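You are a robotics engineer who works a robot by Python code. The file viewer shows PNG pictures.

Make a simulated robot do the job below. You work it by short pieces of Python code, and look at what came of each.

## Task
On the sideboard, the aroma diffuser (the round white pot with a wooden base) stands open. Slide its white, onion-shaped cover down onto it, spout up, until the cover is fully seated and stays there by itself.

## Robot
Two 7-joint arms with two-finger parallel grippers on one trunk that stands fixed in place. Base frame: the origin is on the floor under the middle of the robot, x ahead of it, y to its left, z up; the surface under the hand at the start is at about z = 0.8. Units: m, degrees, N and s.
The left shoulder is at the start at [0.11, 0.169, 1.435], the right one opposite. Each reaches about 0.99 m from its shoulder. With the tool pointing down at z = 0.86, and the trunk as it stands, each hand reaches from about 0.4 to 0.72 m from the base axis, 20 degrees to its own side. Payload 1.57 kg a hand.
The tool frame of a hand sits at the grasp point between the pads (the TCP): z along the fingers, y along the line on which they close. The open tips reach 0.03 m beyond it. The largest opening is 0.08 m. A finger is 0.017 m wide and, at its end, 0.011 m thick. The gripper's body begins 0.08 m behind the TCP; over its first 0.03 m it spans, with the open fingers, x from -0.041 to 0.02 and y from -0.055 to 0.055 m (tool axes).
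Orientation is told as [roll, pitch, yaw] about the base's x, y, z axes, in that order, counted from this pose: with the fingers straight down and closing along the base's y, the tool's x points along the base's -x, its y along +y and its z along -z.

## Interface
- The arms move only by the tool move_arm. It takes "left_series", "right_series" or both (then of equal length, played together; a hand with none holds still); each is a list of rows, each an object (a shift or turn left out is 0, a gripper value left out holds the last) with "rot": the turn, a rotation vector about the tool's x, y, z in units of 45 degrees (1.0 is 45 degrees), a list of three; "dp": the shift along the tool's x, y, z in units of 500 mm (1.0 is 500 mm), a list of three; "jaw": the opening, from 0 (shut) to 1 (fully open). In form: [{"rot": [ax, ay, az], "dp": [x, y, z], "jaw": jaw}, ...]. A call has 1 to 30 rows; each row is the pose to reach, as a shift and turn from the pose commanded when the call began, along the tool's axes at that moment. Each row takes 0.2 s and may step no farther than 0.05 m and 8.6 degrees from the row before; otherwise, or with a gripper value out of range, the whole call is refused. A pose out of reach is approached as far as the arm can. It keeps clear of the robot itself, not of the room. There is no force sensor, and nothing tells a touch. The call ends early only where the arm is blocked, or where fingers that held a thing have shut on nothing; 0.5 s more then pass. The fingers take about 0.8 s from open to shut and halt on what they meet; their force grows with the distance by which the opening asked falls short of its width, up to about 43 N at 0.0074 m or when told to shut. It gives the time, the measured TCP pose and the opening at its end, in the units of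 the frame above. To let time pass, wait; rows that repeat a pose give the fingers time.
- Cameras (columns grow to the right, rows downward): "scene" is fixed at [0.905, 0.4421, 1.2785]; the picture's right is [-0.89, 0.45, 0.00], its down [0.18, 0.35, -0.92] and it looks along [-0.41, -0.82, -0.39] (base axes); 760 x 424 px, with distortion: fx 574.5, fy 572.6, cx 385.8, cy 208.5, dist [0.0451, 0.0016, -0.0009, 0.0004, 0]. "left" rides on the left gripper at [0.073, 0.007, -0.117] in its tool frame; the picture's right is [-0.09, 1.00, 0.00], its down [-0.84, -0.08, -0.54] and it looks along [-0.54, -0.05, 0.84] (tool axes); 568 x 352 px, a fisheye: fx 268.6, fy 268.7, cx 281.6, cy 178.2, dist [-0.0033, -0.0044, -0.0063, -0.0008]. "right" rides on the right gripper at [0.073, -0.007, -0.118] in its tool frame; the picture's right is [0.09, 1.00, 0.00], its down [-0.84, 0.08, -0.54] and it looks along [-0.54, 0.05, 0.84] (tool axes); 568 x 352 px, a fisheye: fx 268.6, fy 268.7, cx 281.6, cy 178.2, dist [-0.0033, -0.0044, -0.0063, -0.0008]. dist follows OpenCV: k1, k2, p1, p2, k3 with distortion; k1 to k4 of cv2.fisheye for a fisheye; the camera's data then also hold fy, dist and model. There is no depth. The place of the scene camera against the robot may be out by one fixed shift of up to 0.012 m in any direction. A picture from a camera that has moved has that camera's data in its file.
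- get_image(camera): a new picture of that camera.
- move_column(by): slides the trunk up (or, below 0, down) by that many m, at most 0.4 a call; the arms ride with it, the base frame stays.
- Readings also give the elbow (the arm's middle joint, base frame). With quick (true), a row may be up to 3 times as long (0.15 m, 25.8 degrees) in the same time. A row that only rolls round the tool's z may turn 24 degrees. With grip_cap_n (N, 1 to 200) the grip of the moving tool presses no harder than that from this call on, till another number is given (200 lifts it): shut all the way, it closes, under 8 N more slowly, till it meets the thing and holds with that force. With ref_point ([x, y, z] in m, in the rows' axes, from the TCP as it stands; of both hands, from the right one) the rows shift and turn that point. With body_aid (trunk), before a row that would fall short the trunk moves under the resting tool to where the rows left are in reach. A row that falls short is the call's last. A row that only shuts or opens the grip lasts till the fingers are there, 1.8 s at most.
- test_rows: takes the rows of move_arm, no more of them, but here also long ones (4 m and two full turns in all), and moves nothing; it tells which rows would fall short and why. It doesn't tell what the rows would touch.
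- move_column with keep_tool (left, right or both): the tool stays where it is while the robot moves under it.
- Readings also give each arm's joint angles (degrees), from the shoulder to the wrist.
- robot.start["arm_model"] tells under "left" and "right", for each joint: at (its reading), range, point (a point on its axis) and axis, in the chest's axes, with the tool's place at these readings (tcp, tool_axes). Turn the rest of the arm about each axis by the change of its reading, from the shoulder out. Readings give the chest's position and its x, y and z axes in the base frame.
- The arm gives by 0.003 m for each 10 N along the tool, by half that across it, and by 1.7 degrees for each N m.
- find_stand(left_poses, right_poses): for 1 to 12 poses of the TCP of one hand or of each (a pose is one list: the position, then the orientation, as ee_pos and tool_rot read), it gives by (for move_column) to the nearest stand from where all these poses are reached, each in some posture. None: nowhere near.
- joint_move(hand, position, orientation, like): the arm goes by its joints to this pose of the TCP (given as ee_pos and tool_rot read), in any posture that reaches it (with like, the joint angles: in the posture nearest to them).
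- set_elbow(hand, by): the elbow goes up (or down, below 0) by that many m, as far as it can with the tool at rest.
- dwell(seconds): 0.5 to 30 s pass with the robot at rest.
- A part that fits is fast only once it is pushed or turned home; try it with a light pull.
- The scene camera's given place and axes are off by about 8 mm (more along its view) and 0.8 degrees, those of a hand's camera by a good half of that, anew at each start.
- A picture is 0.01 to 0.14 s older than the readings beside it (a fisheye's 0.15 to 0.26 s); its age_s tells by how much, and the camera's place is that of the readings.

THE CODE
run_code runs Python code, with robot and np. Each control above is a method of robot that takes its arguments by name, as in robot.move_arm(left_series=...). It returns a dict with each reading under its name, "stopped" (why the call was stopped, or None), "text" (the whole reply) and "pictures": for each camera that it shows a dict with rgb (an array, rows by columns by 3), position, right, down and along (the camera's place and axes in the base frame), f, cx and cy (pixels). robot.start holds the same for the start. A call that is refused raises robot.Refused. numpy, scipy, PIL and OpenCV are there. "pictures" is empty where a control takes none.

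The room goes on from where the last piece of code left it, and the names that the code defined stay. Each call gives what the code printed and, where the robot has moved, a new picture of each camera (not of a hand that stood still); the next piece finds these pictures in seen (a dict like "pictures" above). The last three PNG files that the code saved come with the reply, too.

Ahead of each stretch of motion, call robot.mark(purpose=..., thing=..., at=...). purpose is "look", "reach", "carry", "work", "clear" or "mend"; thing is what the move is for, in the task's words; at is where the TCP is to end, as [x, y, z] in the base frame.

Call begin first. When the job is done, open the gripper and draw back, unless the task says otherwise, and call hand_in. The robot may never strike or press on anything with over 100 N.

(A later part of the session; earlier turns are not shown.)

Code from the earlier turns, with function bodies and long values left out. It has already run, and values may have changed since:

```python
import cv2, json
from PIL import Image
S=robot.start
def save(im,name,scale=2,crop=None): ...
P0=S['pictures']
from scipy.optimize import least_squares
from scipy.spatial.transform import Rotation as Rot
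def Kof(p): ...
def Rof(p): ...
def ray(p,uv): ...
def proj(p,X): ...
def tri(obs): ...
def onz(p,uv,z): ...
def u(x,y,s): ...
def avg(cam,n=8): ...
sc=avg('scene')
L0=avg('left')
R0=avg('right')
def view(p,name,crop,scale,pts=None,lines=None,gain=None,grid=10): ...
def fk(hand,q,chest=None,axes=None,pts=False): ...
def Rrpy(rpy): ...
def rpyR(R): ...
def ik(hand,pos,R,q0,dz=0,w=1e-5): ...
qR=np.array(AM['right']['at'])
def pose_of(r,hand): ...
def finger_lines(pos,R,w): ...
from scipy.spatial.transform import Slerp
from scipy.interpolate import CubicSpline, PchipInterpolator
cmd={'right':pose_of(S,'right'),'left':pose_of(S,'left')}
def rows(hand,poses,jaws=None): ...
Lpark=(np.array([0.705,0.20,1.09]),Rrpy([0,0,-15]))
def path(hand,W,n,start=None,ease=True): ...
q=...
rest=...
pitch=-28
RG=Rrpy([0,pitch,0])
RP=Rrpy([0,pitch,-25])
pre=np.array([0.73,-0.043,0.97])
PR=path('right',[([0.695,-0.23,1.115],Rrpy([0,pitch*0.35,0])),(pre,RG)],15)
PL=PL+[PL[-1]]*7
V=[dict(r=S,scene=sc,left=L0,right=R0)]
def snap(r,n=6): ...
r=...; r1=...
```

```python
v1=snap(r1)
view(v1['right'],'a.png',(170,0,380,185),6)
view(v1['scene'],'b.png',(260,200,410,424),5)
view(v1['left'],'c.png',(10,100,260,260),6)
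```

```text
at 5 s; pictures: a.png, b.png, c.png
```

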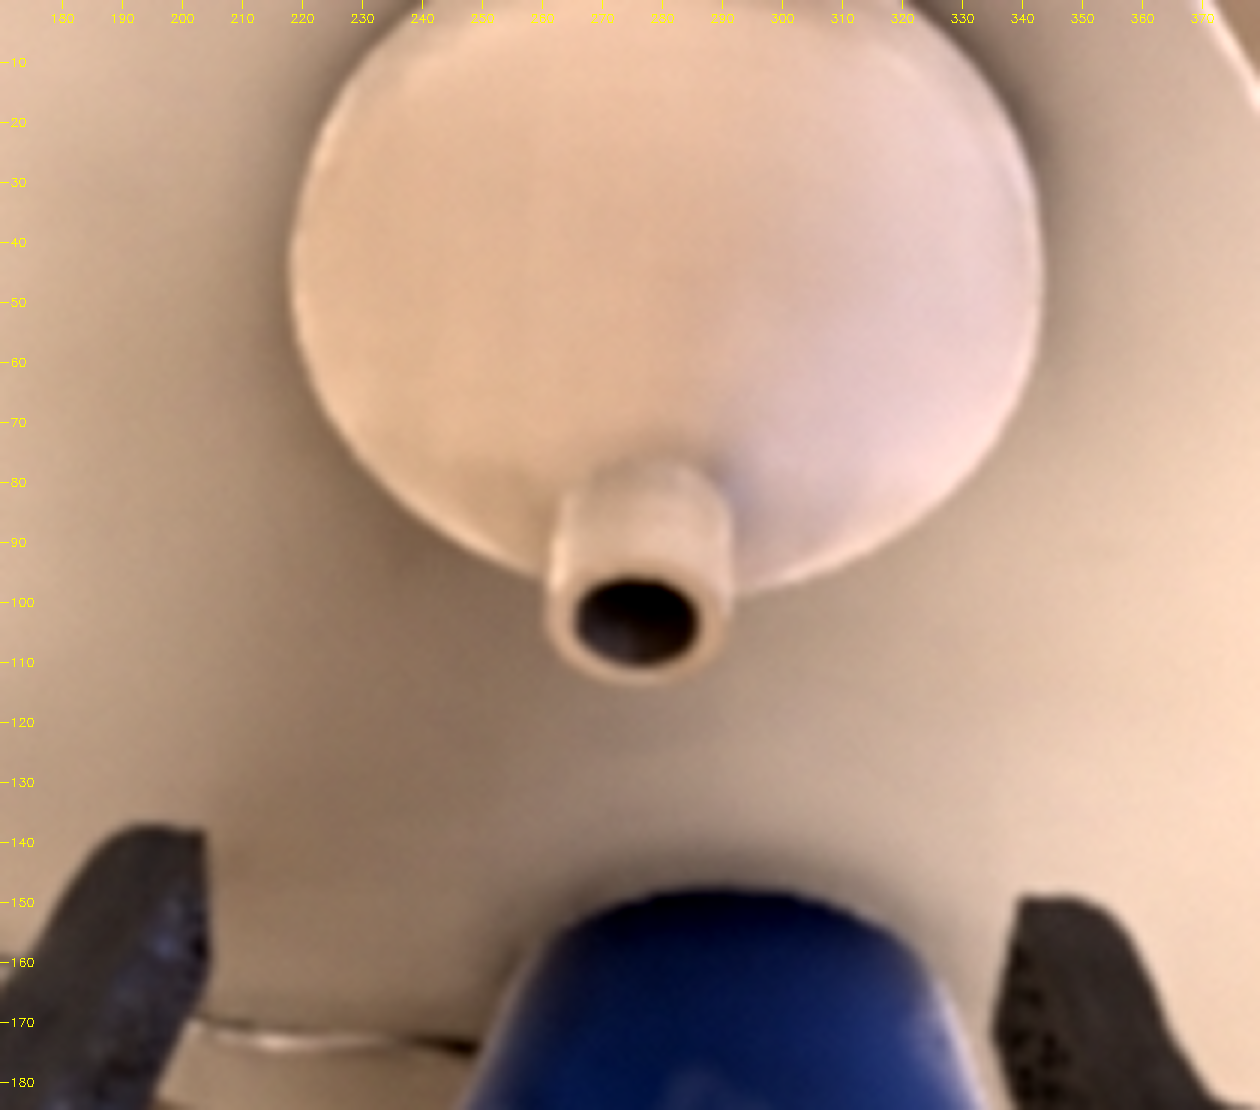

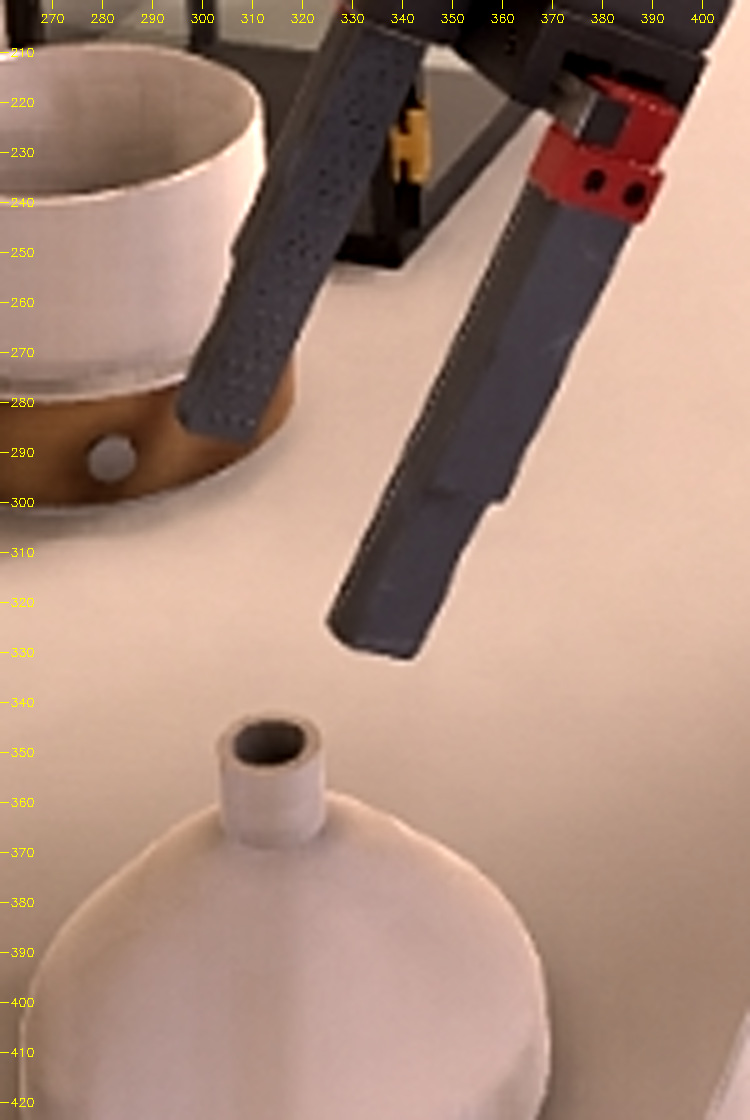

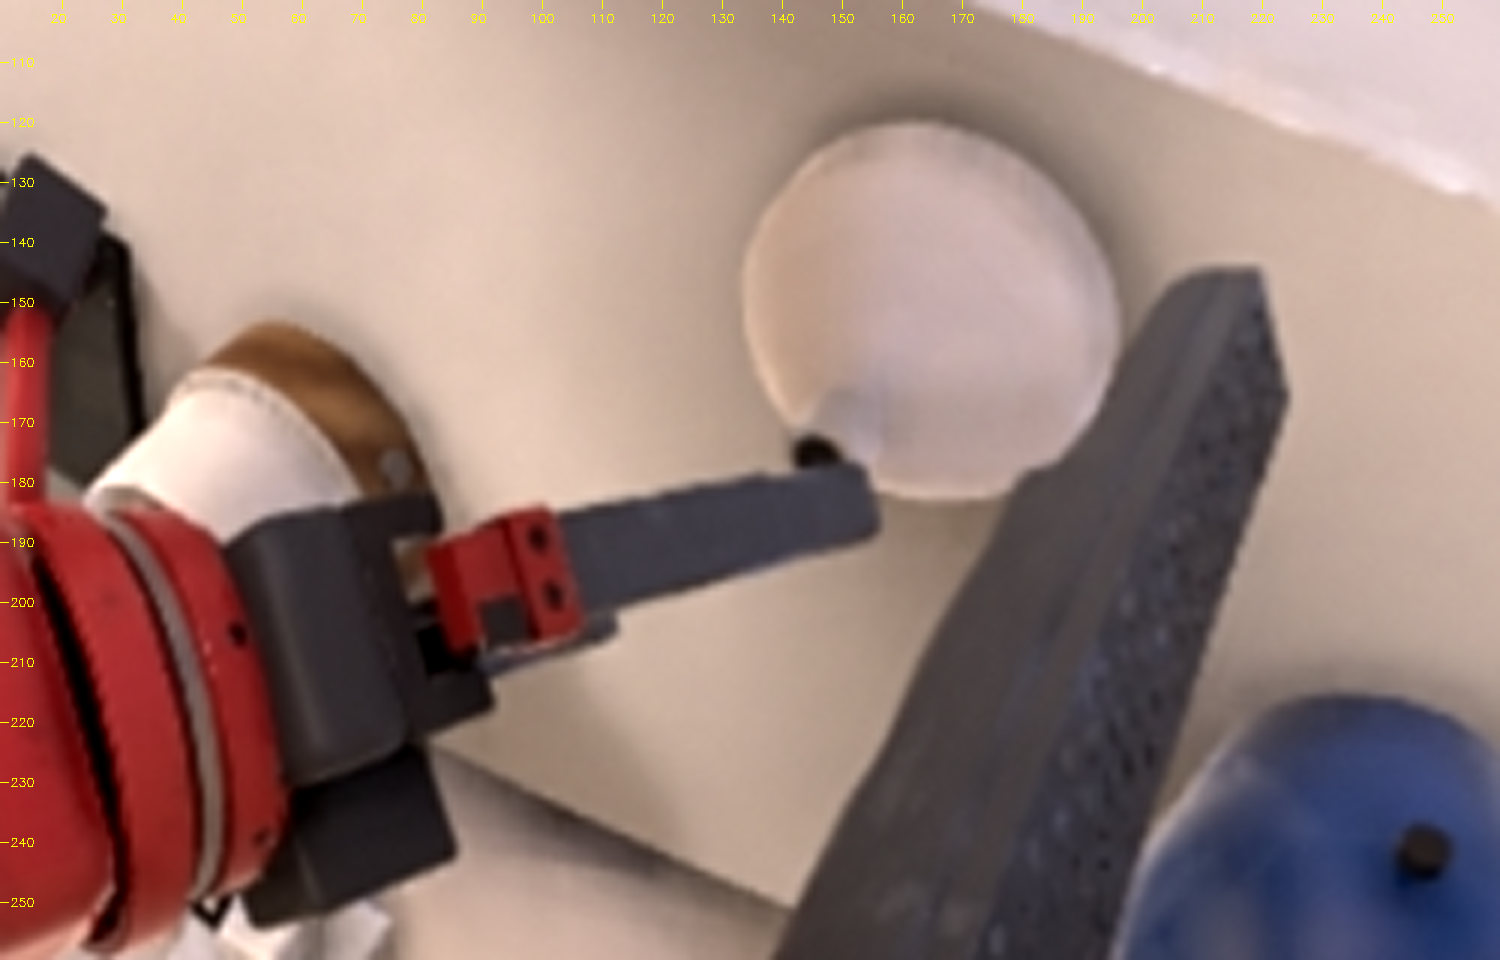

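```python
def tiles(items,name,h=14,scale=10,cols=5):
    ims=[]
    for it in items:
        p,uv=it[0],it[1]
        x,y=int(round(uv[0])),int(round(uv[1]))
        im=cv2.copyMakeBorder(p['f32'],40,40,40,40,cv2.BORDER_REPLICATE)[y+40-h:y+41+h,x+40-h:x+41+h]
        lo,hi=im.min(),im.max()
        im=cv2.resize(im,None,fx=scale,fy=scale,interpolation=cv2.INTER_CUBIC)
        im=np.clip((im-lo)/(hi-lo)*255,0,255).astype(np.uint8).copy()
        cx,cy=int((uv[0]-x+h+0.5)*scale),int((uv[1]-y+h+0.5)*scale)
        cv2.drawMarker(im,(cx,cy),(0,255,0),cv2.MARKER_CROSS,20,1)
        cv2.putText(im,'%s %.1f,%.1f'%(it[2] if len(it)>2 else '',uv[0],uv[1]),(3,14),0,0.45,(0,255,255),1)
        im[:1]=255;im[:,:1]=255
        ims.append(im)
    while len(ims)%cols: ims.append(ims[0]*0)
    Image.fromarray(np.vstack([np.hstack(ims[i:i+cols]) for i in range(0,len(ims),cols)])).save(name)
def blob(p,uv,r):
    g=p['f32'].mean(2); c=np.array(uv,float)
    Y,X=np.mgrid[:g.shape[0],:g.shape[1]]
    for i in range(4):
        m=np.hypot(X-c[0],Y-c[1])<r
        lo,hi=np.percentile(g[m],10),np.percentile(g[m],75)
        mid=(lo+hi)/2; w=np.clip((mid-g)/(0.5*(hi-lo))+0.5,0,1)*m
        c=np.array([(w*X).sum(),(w*Y).sum()])/w.sum()
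    return c
OB=[] # (view, cam, name, uv, sigma)
for vi,cam,uv,r_ in [(0,'scene',(313.7,347.8),9),(0,'left',(193,128.4),7.5),(0,'right',(436,171.6),5.5),(1,'right',(276,104),13)]:
    OB.append([vi,cam,'spout',blob(V[vi][cam],uv,r_),0.3])
OB+=[[0,'scene','button',(281.9,291.1),0.4],[0,'left','button',(83.8,114.3),0.5],[1,'right','button',(59,36),0.6],
[0,'left','switch',(276.4,225),0.5],[0,'right','switch',(437.5,235.8),0.6],[1,'right','switch',(338,206),0.7],[1,'left','switch',(246.5,242),0.5],
[0,'right','tcorner',(477.5,213),0.8],[1,'right','tcorner',(448,163.5),0.7],[1,'left','tcorner',(360,177),0.8],
[0,'scene','hingeL',(341.3,228),0.6],[0,'right','hingeL',(261.7,42),0.8],[0,'left','hingeL',(24,63.3),0.7],
[0,'scene','eaveB',(249.5,91.5),0.8],[0,'right','eaveB',(138.3,169.2),0.8],
[0,'scene','knob1',(463,353),0.7],[1,'left','knob1',(80,38),0.7]]
tiles([(V[o[0]][o[1]],o[3],'%d%s %s'%(o[0],o[1][0],o[2])) for o in OB],'a.png')
view(v1['scene'],'b.png',(450,150,600,380),5)
```

```text
at 5 s; pictures: a.png, b.png
```

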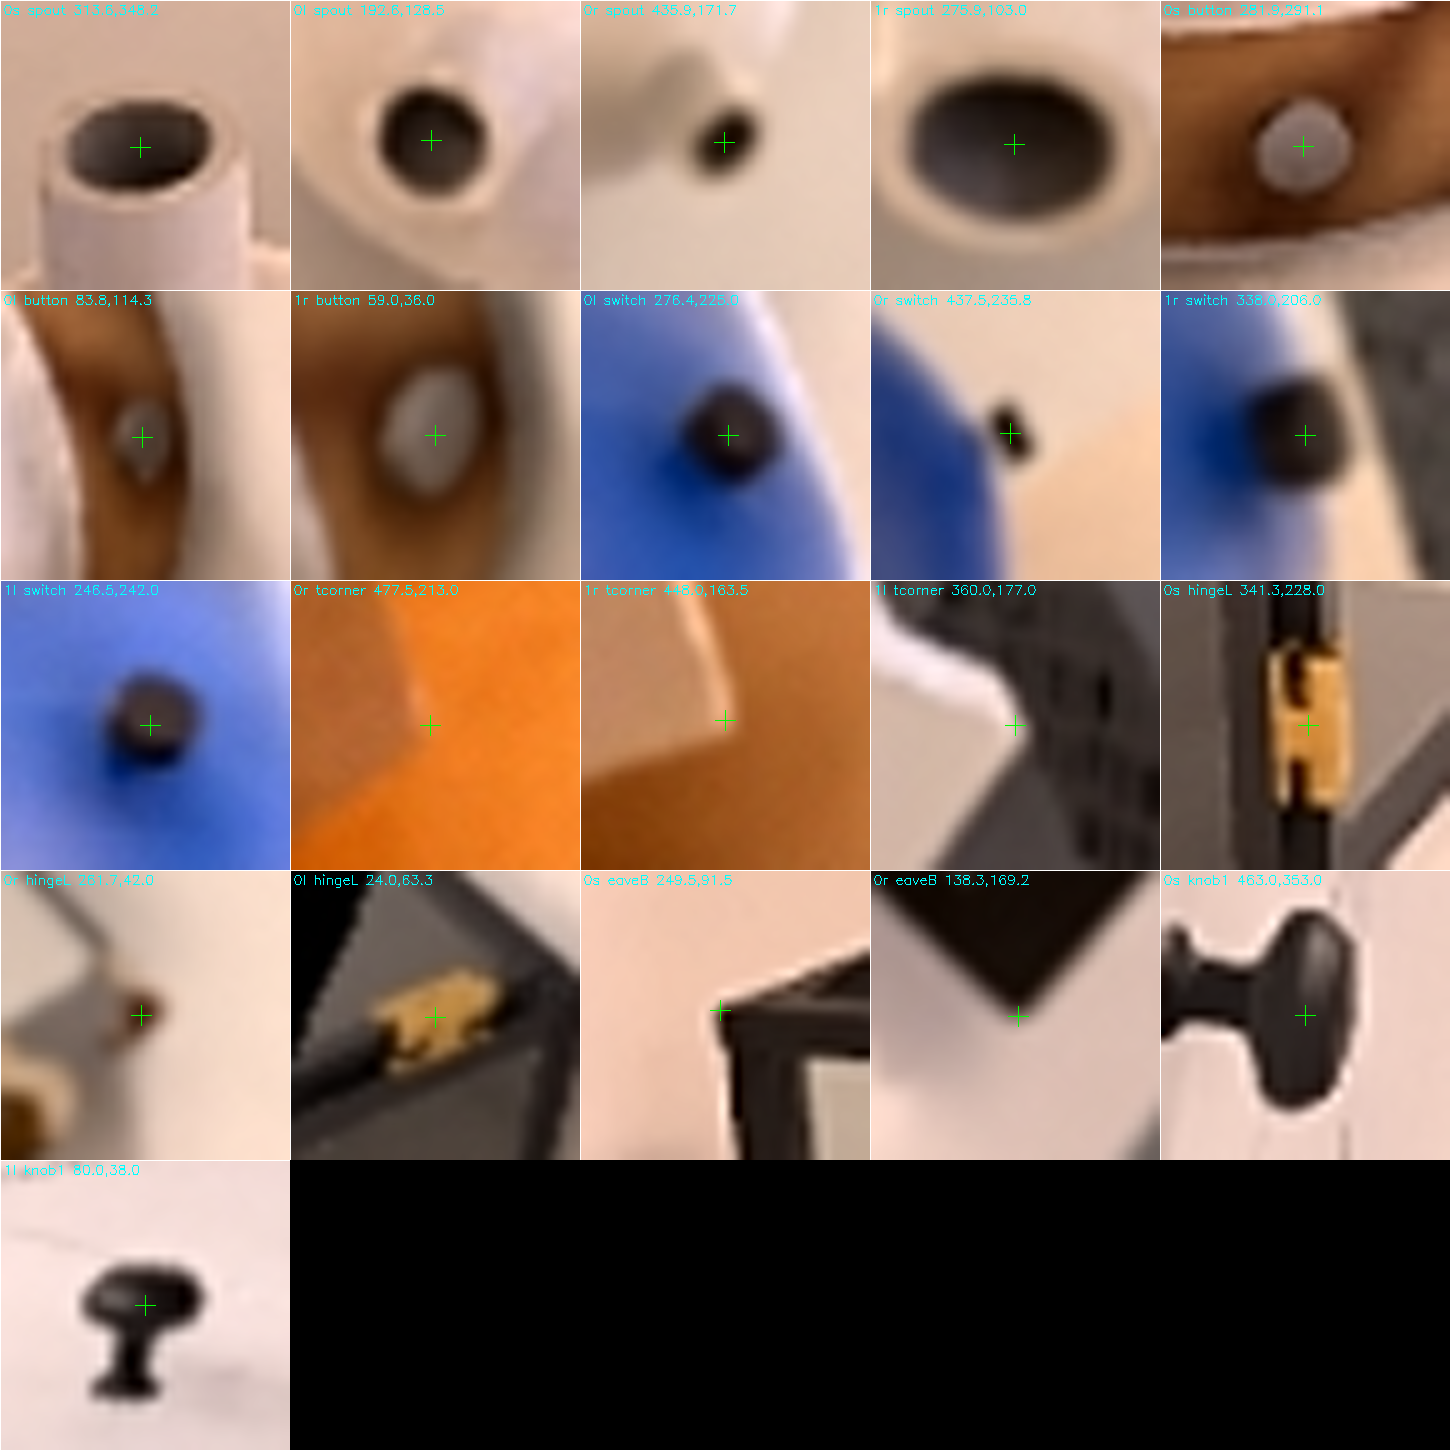

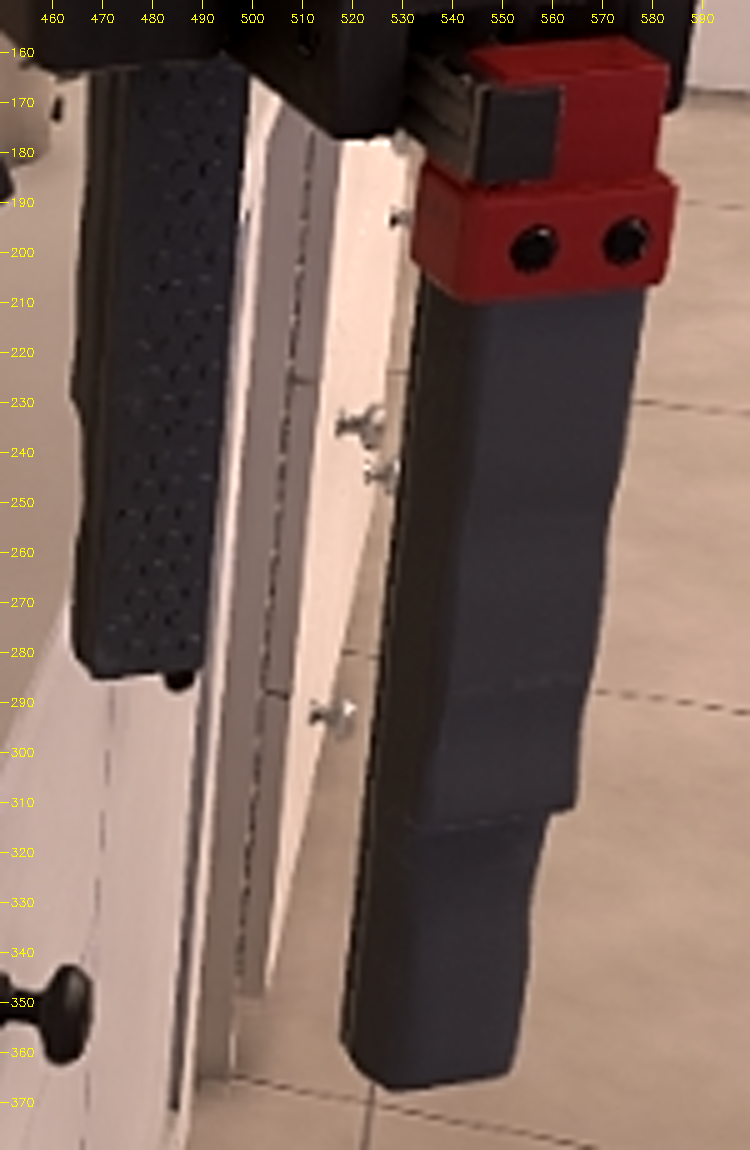

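```python
def seto(vi,cam,name,uv):
    for o in OB:
        if o[:3]==[vi,cam,name]: o[3]=uv
seto(0,'scene','spout',(313.4,348.1)); seto(1,'right','spout',(275.7,103.2))
seto(1,'right','button',(58.5,35.5)); seto(1,'right','switch',(337.3,205.8)); seto(0,'left','switch',(276.8,224.9)); seto(1,'left','switch',(246.7,241.7))
seto(1,'right','tcorner',(449,164.7)); seto(0,'right','tcorner',(477.3,214.5)); seto(1,'left','tcorner',(361.2,178))
seto(0,'scene','knob1',(462.7,352.4)); seto(1,'left','knob1',(79.8,37.5))
OB+=[[1,'left','button',(75.5,177.4),0.6],[1,'left','spout',(145.6,175.7),0.6]]
# tool features: (view, cam, hand, name, uv, sigma)
TB=[]
for n,uv in zip('ABCD',[(203.8,138),(204.8,160.5),(339.3,149),(335,171.5)]): TB.append((0,'right','right',n,uv,0.6))
for n,uv in zip('ABCD',[(219.5,144.2),(224.3,166),(353.3,133.5),(352.3,156)]): TB.append((0,'left','left',n,uv,0.6))
for vi,h,us in [(0,'left',[(372.5,227.7),(390.2,224.7),(422.5,268.5)]),(1,'left',[(468.5,285.3),(489.7,283),(517.7,358)]),(1,'right',[(296.5,285.3),(309.7,288.3),(325,324)])]:
    for n,uv in zip('BAD',us): TB.append((vi,'scene',h,n,uv,0.7))
TB.append((0,'scene','right','D',(319.5,57.5),1.2))
for vi,cam,h,us in [(0,'scene','left',[(441.8,137.8),(454.2,136.5)]),(1,'scene','left',[(556.3,199.3),(574.8,197.8)]),(1,'scene','right',[(378.5,235.8),(386.3,238.3)]),(1,'left','right',[(102,198.8),(99.4,189.3)])]:
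    for n,uv in zip(['S1','S2'],us): TB.append((vi,cam,h,n,uv,0.4))
for h,us in [('right',[(118.2,313),(176.4,327),(342.6,338),(401.8,332.2)]),('left',[(151.9,313.3),(207.7,318.6),(369.8,311.4),(429.2,299.8)])]:
    for n,uv in zip(['B1','B2','B3','B4'],us): TB.append((0,h,h,n,uv,0.6))
MOUNT={}
for h in ('left','right'):
    ts=[];Rs=[]
    for v in V:
        p,R=pose_of(v['r'],h); ts.append((v[h]['position']-p)@R); Rs.append(R.T@Rof(v[h]))
    print(h,ts,[Rot.from_matrix(x).as_rotvec(degrees=True) for x in Rs])
    MOUNT[h]=(np.mean(ts,0),Rot.from_matrix(np.array(Rs)).mean().as_matrix())
PAR={'c_scene':np.zeros(6),'c_left':np.zeros(6),'c_right':np.zeros(6),'fing':np.array([0.0085,0.0,0.028,0.0]),'S1':np.array([-0.005,0.06,-0.07]),'S2':np.array([0.005,0.06,-0.07]),'body':np.array([0.02,0.035,-0.09,0.02,-0.09])}
for n in set(o[2] for o in OB): PAR[n]=tri([(V[o[0]][o[1]],o[3]) for o in OB if o[2]==n])[0]
def rv(x): return Rot.from_rotvec(x).as_matrix()
def tool(P,vi,h):
    p,R=pose_of(V[vi]['r'],h); k='d%d%s'%(vi if h=='right' else min(vi,1),h)
    if k in P: p=p+P[k][:3]; R=rv(P[k][3:])@R
    return p,R
def camera(P,vi,cam):
    q=dict(V[vi][cam]); c=P['c_'+cam]
    if cam=='scene': pos=q['position']+c[:3]; R=Rof(q)@rv(c[3:])
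    else:
        p,Rt=tool(P,vi,cam); pos=p+Rt@(MOUNT[cam][0]+c[:3]); R=Rt@MOUNT[cam][1]@rv(c[3:])
    q['position']=pos;q['right'],q['down'],q['along']=R.T
    return q
def tfeat(P,n,w):
    a,g,zt,x0=P['fing']
    if n in 'ABCD': return np.array([x0+(a if n in 'AC' else -a),(w/2+g)*(1 if n in 'CD' else -1),zt])
    if n[0]=='S': return P[n]+[0,(w-0.08)/2,0]
    bx,y1,z1,y2,z2=P['body']
    return np.array({'B1':[bx,-y1,z1],'B4':[bx,y1,z1],'B2':[bx,-y2,z2],'B3':[bx,y2,z2]}[n])
EXTRA=[]
def resid(P,verbose=False):
    cams={}
    def C(vi,cam):
        if (vi,cam) not in cams: cams[vi,cam]=camera(P,vi,cam)
        return cams[vi,cam]
    out=[]
    for vi,cam,n,uv,s in OB:
        e=proj(C(vi,cam),P[n])[0]-uv; out.append(e/s)
        if verbose: print(vi,cam,n,np.round(e,1))
    for vi,cam,h,n,uv,s in TB:
        p,R=tool(P,vi,h); e=proj(C(vi,cam),p+R@tfeat(P,n,V[vi]['r'][h+'_grip_width']))[0]-uv; out.append(e/s)
        if verbose: print(vi,cam,h,n,np.round(e,1))
    out.append(P['c_scene']/np.r_[[0.008]*3,[0.01]*3])
    for h in ('left','right'): out.append(P['c_'+h]/np.r_[[0.004]*3,[0.007]*3])
    out.append((P['fing']-[0.0085,0,0.029,0])/[0.001,0.001,0.003,0.001])
    for k in P:
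        if k[0]=='d' and k[1].isdigit(): out.append(P[k]/np.r_[[0.0004]*3,[0.0015]*3])
    for f in EXTRA: out.append(f(P,C))
    return np.concatenate(out)
def solve(P):
    keys=list(P);sz=np.cumsum([0]+[len(P[k]) for k in keys])
    un=lambda x:{k:x[sz[i]:sz[i+1]] for i,k in enumerate(keys)}
    s=least_squares(lambda x:resid(un(x)),np.concatenate([P[k] for k in keys]),loss='soft_l1',f_scale=1.5,x_scale=0.003)
    cov=np.linalg.pinv(s.jac.T@s.jac)
    return un(s.x),un(np.sqrt(np.diag(cov))),s
for vi in (0,1):
    for h in ('left','right'): PAR['d%d%s'%(vi,h)]=np.zeros(6)
PAR,SD,s=solve(PAR)
resid(PAR,True)
for k in PAR: print(k,PAR[k],SD[k])
```

```text
left [array([ 0.0727,  0.0067, -0.1183]), array([ 0.0724,  0.0076, -0.1183])] [array([-24.7109, -27.1362,  92.3067]), array([-24.9581, -27.2741,  92.5005])]
right [array([ 0.0732, -0.0065, -0.1181]), array([ 0.0733, -0.0065, -0.1164])] [array([-26.5345, -24.1229,  82.0974]), array([-26.5845, -24.2744,  82.0793])]
0 scene spout [-0.2 -0. ]
0 left spout [-0.1 -0.1]
0 right spout [ 0.1 -0. ]
1 right spout [ 0.1 -0. ]
0 scene button [-0. -0.]
0 left button [-0.1  0.1]
1 right button [ 0.1 -0.1]
0 left switch [ 0.1 -0. ]
0 right switch [-0.2  0.1]
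1 right switch [0.2 0. ]
1 left switch [-0.1 -0. ]
0 right tcorner [0.2 0.2]
1 right tcorner [-0.  -0.1]
1 left tcorner [-0. -0.]
0 scene hingeL [ 0.4 -0. ]
0 right hingeL [-0.2 -0. ]
0 left hingeL [0.2 0.7]
0 scene eaveB [0. 0.]
0 right eaveB [-0.  0.]
0 scene knob1 [0. 0.]
1 left knob1 [-0.  0.]
1 left button [-0.1 -0. ]
1 left spout [0.2 0.4]
0 right right A [-0.3 -0. ]
0 right right B [-0.2  0.4]
0 right right C [0.2 0.1]
0 right right D [-0.4 -0.2]
0 left left A [ 0.2 -0.2]
0 left left B [ 0.2 -0.1]
0 left left C [-0.1  0.1]
0 left left D [-0.   0.3]
0 scene left B [1.1 0.1]
0 scene left A [-0.2 -0.4]
0 scene left D [-0.1  0.6]
1 scene left B [-0.1 -0. ]
1 scene left A [ 0.1 -0.2]
1 scene left D [ 0.4 -0.1]
1 scene right B [0.4 0.2]
1 scene right A [-0.2 -0. ]
1 scene right D [-0.3  0. ]
0 scene right D [-0.7  0.7]
0 scene left S1 [0.1 0.1]
0 scene left S2 [-0.  -0.2]
1 scene left S1 [-0. -0.]
1 scene left S2 [-0.1  0.1]
1 scene right S1 [-0.  -0.2]
1 scene right S2 [0.1 0. ]
1 left right S1 [ 0. -0.]
1 left right S2 [-0.  -0.1]
0 right right B1 [-0.1  0.1]
0 right right B2 [ 0.1 -0. ]
0 right right B3 [ 0.1 -0. ]
0 right right B4 [-0.1 -0.1]
0 left left B1 [ 0.1 -0.1]
0 left left B2 [-0.1  0.1]
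0 left left B3 [-0.1 -0. ]
0 left left B4 [0.1 0. ]
c_scene [ 0.0024 -0.0019 -0.0088  0.0015  0.0053  0.0074] [0.0017 0.0012 0.0015 0.0024 0.0024 0.0038]
c_left [ 0.0016 -0.0035 -0.0014 -0.0006 -0.001  -0.0046] [0.0011 0.0004 0.0017 0.0036 0.002  0.0018]
c_right [0.0021 0.0059 0.0017 0.0014 0.0008 0.0006] [0.001  0.0002 0.0016 0.0036 0.0017 0.0019]
fing [0.0079 0.0008 0.027  0.0002] [0.0001 0.0002 0.0014 0.0009]
S1 [-0.0054  0.0578 -0.0766] [0.0011 0.001  0.0015]
S2 [ 0.0042  0.0575 -0.0762] [0.0011 0.001  0.0015]
body [ 0.0193  0.0335 -0.0916  0.0184 -0.0916] [0.0043 0.0024 0.0024 0.0013 0.0024]
button [ 0.7116 -0.2835  0.8271] [0.0015 0.0021 0.0023]
tcorner [0.9277 0.2693 0.8033] [0.0025 0.0019 0.0027]
hingeL [ 0.5678 -0.3948  0.853 ] [0.0017 0.0015 0.0024]
knob1 [ 0.4278 -0.2175  0.6627] [0.0052 0.0073 0.0079]
spout [ 0.7484 -0.0426  0.8967] [0.0011 0.0005 0.0014]
switch [0.9237 0.0506 0.895 ] [0.0016 0.0008 0.0018]
eaveB [ 0.6771 -0.501   1.0795] [0.0015 0.0016 0.0021]
d0left [ 0.     -0.0003  0.0001 -0.0005  0.0001  0.0005] [0.0003 0.0004 0.0003 0.0013 0.0013 0.0014]
d0right [-0.0001  0.      0.0001  0.0003 -0.0001 -0.    ] [0.0004 0.0004 0.0004 0.0013 0.0014 0.0014]
d1left [ 0.      0.0001 -0.      0.     -0.0005 -0.0001] [0.0003 0.0004 0.0003 0.0012 0.0014 0.0013]
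d1right [ 0.      0.0002 -0.0001  0.0004  0.0004  0.0001] [0.0004 0.0004 0.0004 0.0014 0.0014 0.0014]
at 5 s; pictures: none, as the robot has not moved
```

```python
for h in ('left','right'):
    print(h,r1['pictures'][h]['position'],v1[h]['position'],r1['pictures'][h]['along'],v1[h]['along'],P0[h]['position'],V[0][h]['position'])
def circ(c,z,r,a0=0,a1=360,n=73):
    a=np.radians(np.linspace(a0,a1,n)); return np.c_[c[0]+r*np.cos(a),c[1]+r*np.sin(a),np.full(n,z)]
cs,cl,cr=[camera(PAR,0,c) for c in ('scene','left','right')]
def T(x,y,x0,y0,s): return (x0+(x+0.5)/s-0.5,y0+(y+0.5)/s-0.5)
rim={'scene':[T(x,y,220,195,7) for x,y in [(104,230),(150,165),(250,118),(420,97),(560,120),(643,185),(590,255),(480,298),(330,318),(200,302),(130,272)]],
'left':[T(x,y,0,55,6) for x,y in [(170,286),(230,310),(290,395),(322,490),(325,580),(265,638),(190,600),(130,505),(107,400),(120,325)]],
'right':[T(x,y,225,65,9) for x,y in [(193,580),(240,735),(370,853),(530,885),(720,822),(820,700),(853,570),(800,425),(680,322),(520,290),(370,325)]]}
top={'scene':[T(x,y,220,195,7) for x,y in [(108,510),(170,565),(260,592),(350,596),(480,581),(600,535),(680,470)]],
'left':[T(x,y,0,55,6) for x,y in [(310,188),(370,212),(430,285),(462,370),(468,470)]],
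'right':[T(x,y,225,65,9) for x,y in [(520,160),(400,180),(640,180),(320,228),(730,228)]]}
bot={'scene':[T(x,y,220,195,7) for x,y in [(135,670),(220,728),(350,745),(500,724),(620,675),(685,615)]],
'left':[T(x,y,0,55,6) for x,y in [(390,157),(450,190),(500,260),(530,350),(525,440)]],
'right':[T(x,y,225,65,9) for x,y in [(520,125),(410,145),(640,150)]]}
CC=dict(scene=cs,left=cl,right=cr)
def cres(cam,uv,c,z,r):
    P=proj(cam,circ(c,z,r,n=721)); out=[]
    for q in uv:
        i=np.argmin(np.linalg.norm(P[:-1]-q,axis=1)); t=P[i+1]-P[i]; t/=np.linalg.norm(t); d=q-P[i]; out.append(t[0]*d[1]-t[1]*d[0])
    return np.array(out)
def f(x): return np.concatenate([cres(CC[c],D[c],x[:2],x[2+2*i],x[3+2*i]) for i,D in enumerate((rim,top,bot)) for c in D])
s=least_squares(f,[0.70,-0.35,0.9,0.056,0.84,0.062,0.805,0.062],diff_step=1e-4); pot=s.x; print(pot,np.round(s.fun,1))
def potlines(cam,x): return [proj(cam,circ(x[:2],x[2+2*i],x[3+2*i])) for i in range(3)]
view(cs,'a.png',(220,195,335,315),8,lines=potlines(cs,pot))
sp=PAR['spout']
prof=[(sp[2],0.011),(sp[2]-0.02,0.011),(0.80,0.06),(0.82,0.06),(0.84,0.052)]
c1=camera(PAR,1,'right')
view(c1,'b.png',(200,0,360,125),8,lines=[proj(c1,circ(sp,z,r)) for z,r in prof])
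view(cs,'c.png',(250,330,385,424),9,lines=[proj(cs,circ(sp,z,r)) for z,r in prof])
```

```text
Traceback (most recent call last):
  File "code17", line 3, in <module>
    print(h,r1['pictures'][h]['position'],v1[h]['position'],r1['pictures'][h]['along'],v1[h]['along'],P0[h]['position'],V[0][h]['position'])
            ~~~~~~~~~~~~~~^^^
KeyError: 'left'
at 5 s; pictures: none, as the robot has not moved
```

```python
for h in ('left','right'):
    print(h,seen[h]['position'] if h in seen else None,v1[h]['position'],v1[h]['along'],P0[h]['position'],V[0][h]['position'])
def circ(c,z,r,a0=0,a1=360,n=73):
    a=np.radians(np.linspace(a0,a1,n)); return np.c_[c[0]+r*np.cos(a),c[1]+r*np.sin(a),np.full(n,z)]
cs,cl,cr=[camera(PAR,0,c) for c in ('scene','left','right')]
def T(x,y,x0,y0,s): return (x0+(x+0.5)/s-0.5,y0+(y+0.5)/s-0.5)
rim={'scene':[T(x,y,220,195,7) for x,y in [(104,230),(150,165),(250,118),(420,97),(560,120),(643,185),(590,255),(480,298),(330,318),(200,302),(130,272)]],
'left':[T(x,y,0,55,6) for x,y in [(170,286),(230,310),(290,395),(322,490),(325,580),(265,638),(190,600),(130,505),(107,400),(120,325)]],
'right':[T(x,y,225,65,9) for x,y in [(193,580),(240,735),(370,853),(530,885),(720,822),(820,700),(853,570),(800,425),(680,322),(520,290),(370,325)]]}
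top={'scene':[T(x,y,220,195,7) for x,y in [(108,510),(170,565),(260,592),(350,596),(480,581),(600,535),(680,470)]],
'left':[T(x,y,0,55,6) for x,y in [(310,188),(370,212),(430,285),(462,370),(468,470)]],
'right':[T(x,y,225,65,9) for x,y in [(520,160),(400,180),(640,180),(320,228),(730,228)]]}
bot={'scene':[T(x,y,220,195,7) for x,y in [(135,670),(220,728),(350,745),(500,724),(620,675),(685,615)]],
'left':[T(x,y,0,55,6) for x,y in [(390,157),(450,190),(500,260),(530,350),(525,440)]],
'right':[T(x,y,225,65,9) for x,y in [(520,125),(410,145),(640,150)]]}
CC=dict(scene=cs,left=cl,right=cr)
def cres(cam,uv,c,z,r):
    P=proj(cam,circ(c,z,r,n=721)); out=[]
    for q in uv:
        i=np.argmin(np.linalg.norm(P[:-1]-q,axis=1)); t=P[i+1]-P[i]; t/=np.linalg.norm(t); d=q-P[i]; out.append(t[0]*d[1]-t[1]*d[0])
    return np.array(out)
def f(x): return np.concatenate([cres(CC[c],D[c],x[:2],x[2+2*i],x[3+2*i]) for i,D in enumerate((rim,top,bot)) for c in D])
s=least_squares(f,[0.70,-0.35,0.9,0.056,0.84,0.062,0.805,0.062],diff_step=1e-4); pot=s.x; print(pot,np.round(s.fun,1))
def potlines(cam,x): return [proj(cam,circ(x[:2],x[2+2*i],x[3+2*i])) for i in range(3)]
view(cs,'a.png',(220,195,335,315),8,lines=potlines(cs,pot))
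sp=PAR['spout']
prof=[(sp[2],0.011),(sp[2]-0.02,0.011),(0.80,0.06),(0.82,0.06),(0.84,0.052)]
c1=camera(PAR,1,'right')
view(c1,'b.png',(200,0,360,125),8,lines=[proj(c1,circ(sp,z,r)) for z,r in prof])
view(cs,'c.png',(250,330,385,424),9,lines=[proj(cs,circ(sp,z,r)) for z,r in prof])
```

```text
left [0.6346 0.2245 1.2098] [0.6346 0.2245 1.2098] [ 0.509  -0.1874 -0.8401] [0.6354 0.0878 1.2093] [0.6354 0.0878 1.2093]
right [ 0.6102 -0.0501  1.0404] [ 0.6102 -0.0501  1.0404] [ 0.8699  0.0501 -0.4906] [ 0.5393 -0.3729  1.2964] [ 0.5393 -0.3729  1.2964]
[ 0.6983 -0.349   0.9078  0.0566  0.8464  0.0645  0.8101  0.0638] [ 0.3  0.2  0.7  0.5 -0.2  0.7  0.4  0.2  0.3  0.   0.2 -0.2 -0.3 -0.5 -0.3  0.3 -0.1 -0.5 -0.6 -0.2  0.1  0.4 -0.1  0.1 -0.2 -0.4 -0.6  0.3  0.   0.  -0.5
 -0.4 -0.5 -0.2  0.1 -0.1  0.  -0.4  0.2  0.2  0.1  0.1  0.2  0.4 -0.   0.2  0.  -0.3  0.1 -0.1  0.5  0.2 -0.2 -0.1  0.3  0.1 -0.4 -0.6 -0.   0.3  0.1  0.
 -0.2]
at 5 s; pictures: a.png, b.png, c.png
```

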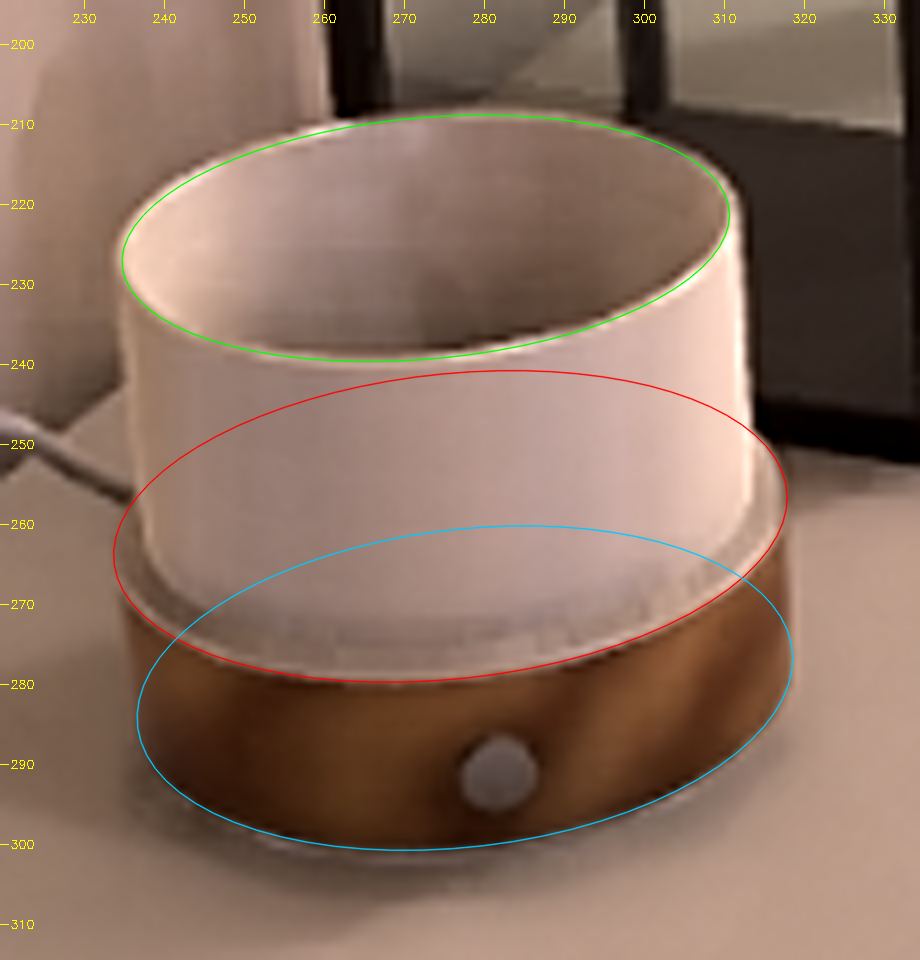

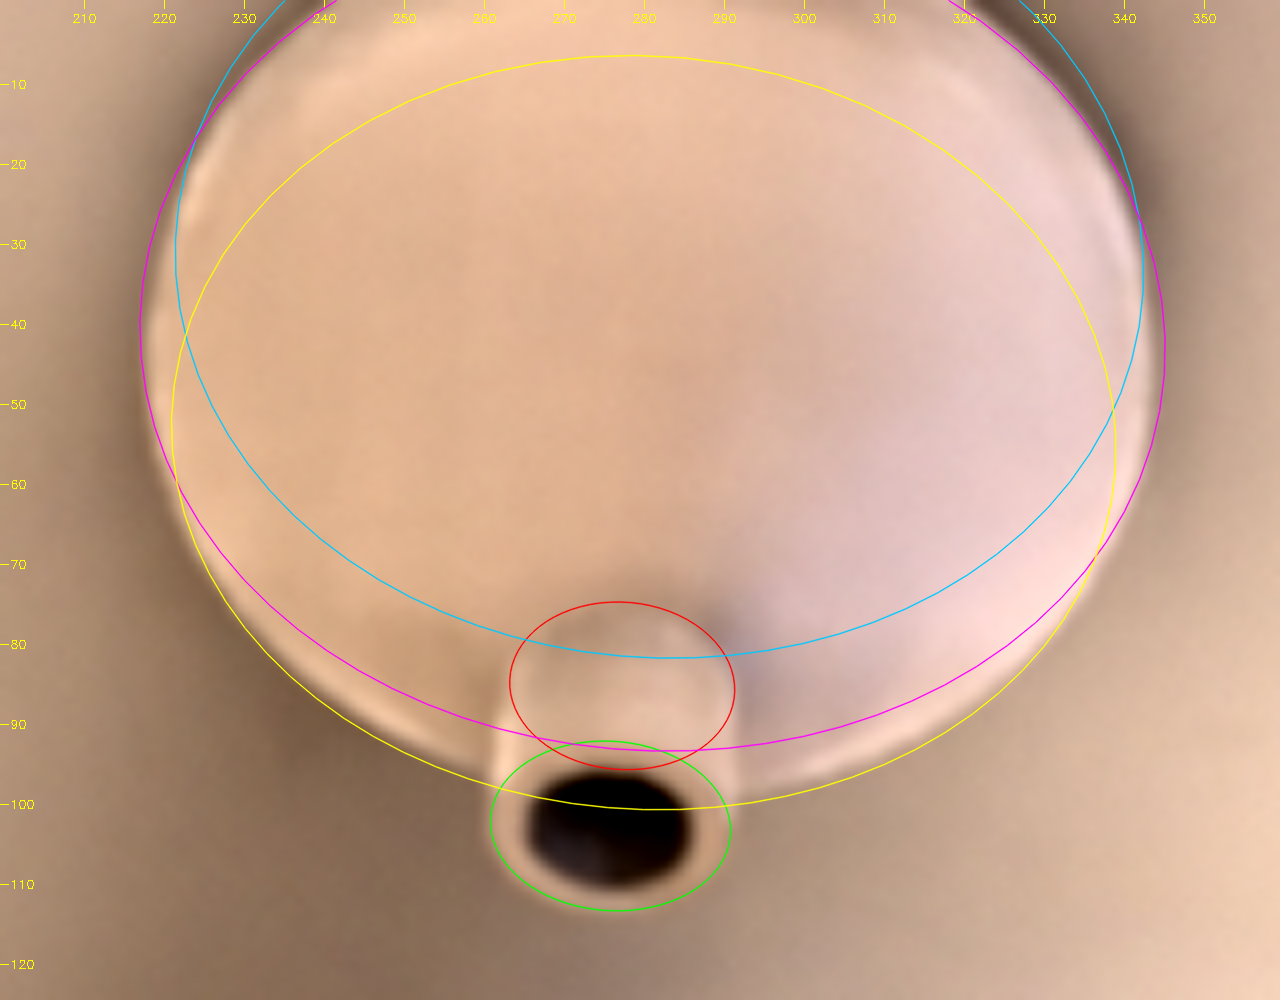

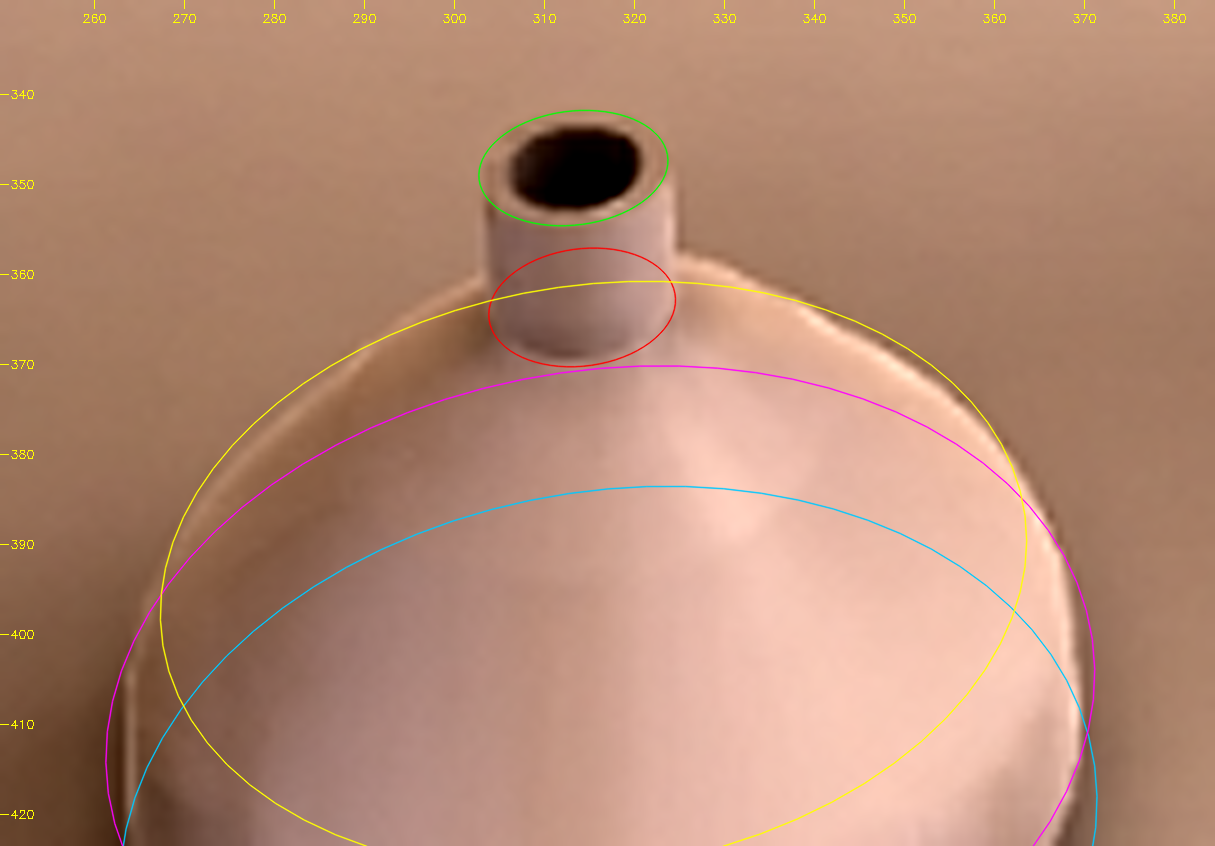

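```python
g=np.array([0.7399,-0.0422,0.9060])
PR=path('right',[(g,RG)],6)
rest=path('right',[(g+[0,0,0.03],RG),([0.73,-0.15,1.01],Rrpy([0,pitch,-10])),([0.69,-0.345,1.035],RP)],13,start=(g,RG))+[([0.69,-0.345,0.98],RP)]
r=robot.test_rows(right_series=rows('right',PR+rest)); print(r['text'])
if 'every row' in r['text']:
    robot.mark(purpose='reach',thing='white onion-shaped cover',at=g.tolist())
    r2=robot.move_arm(right_series=rows('right',PR,np.linspace(0.92,0.55,6))); print(r2['text']); cmd['right']=PR[-1]
    v2=snap(r2)
    view(v2['right'],'a.png',(170,0,390,220),5)
    view(v2['scene'],'b.png',(255,290,385,424),8)
    view(v2['left'],'c.png',(90,110,210,210),9)
```

```text
every row is in reach
t: 6.3
left_ee_pos: [0.7025, 0.1986, 1.0915]
left_tool_rot: [-0.1, 0.1, -14.8]
left_grip_width: 0.0801
left_joint angles: [34.2, 33.1, -20.8, 2.7, 6.6, -35.8, -5.9]
left_elbow: [0.5056, 0.228, 1.3407]
right_ee_pos: [0.7402, -0.0416, 0.9075]
right_tool_rot: [-0.3, -27.9, 0.1]
right_grip_width: 0.0437
right_joint angles: [20.8, 15.5, -25.8, 11.2, -40.4, -24.9, 13.9]
right_elbow: [0.4297, -0.0826, 1.1248]
right joints allow a turn about the tool's z of: [160.0, -210.0]
trunk travel left (down, up): [-0.749, 0.141]
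chest position: [0.0043, 0.0011, 1.349]
chest axes: [[1.0, 0.0, -0.0035], [0.0, 1.0, -0.0004], [0.0035, 0.0004, 1.0]]
at 6 s; pictures: scene, right, a.png, b.png, c.png
```

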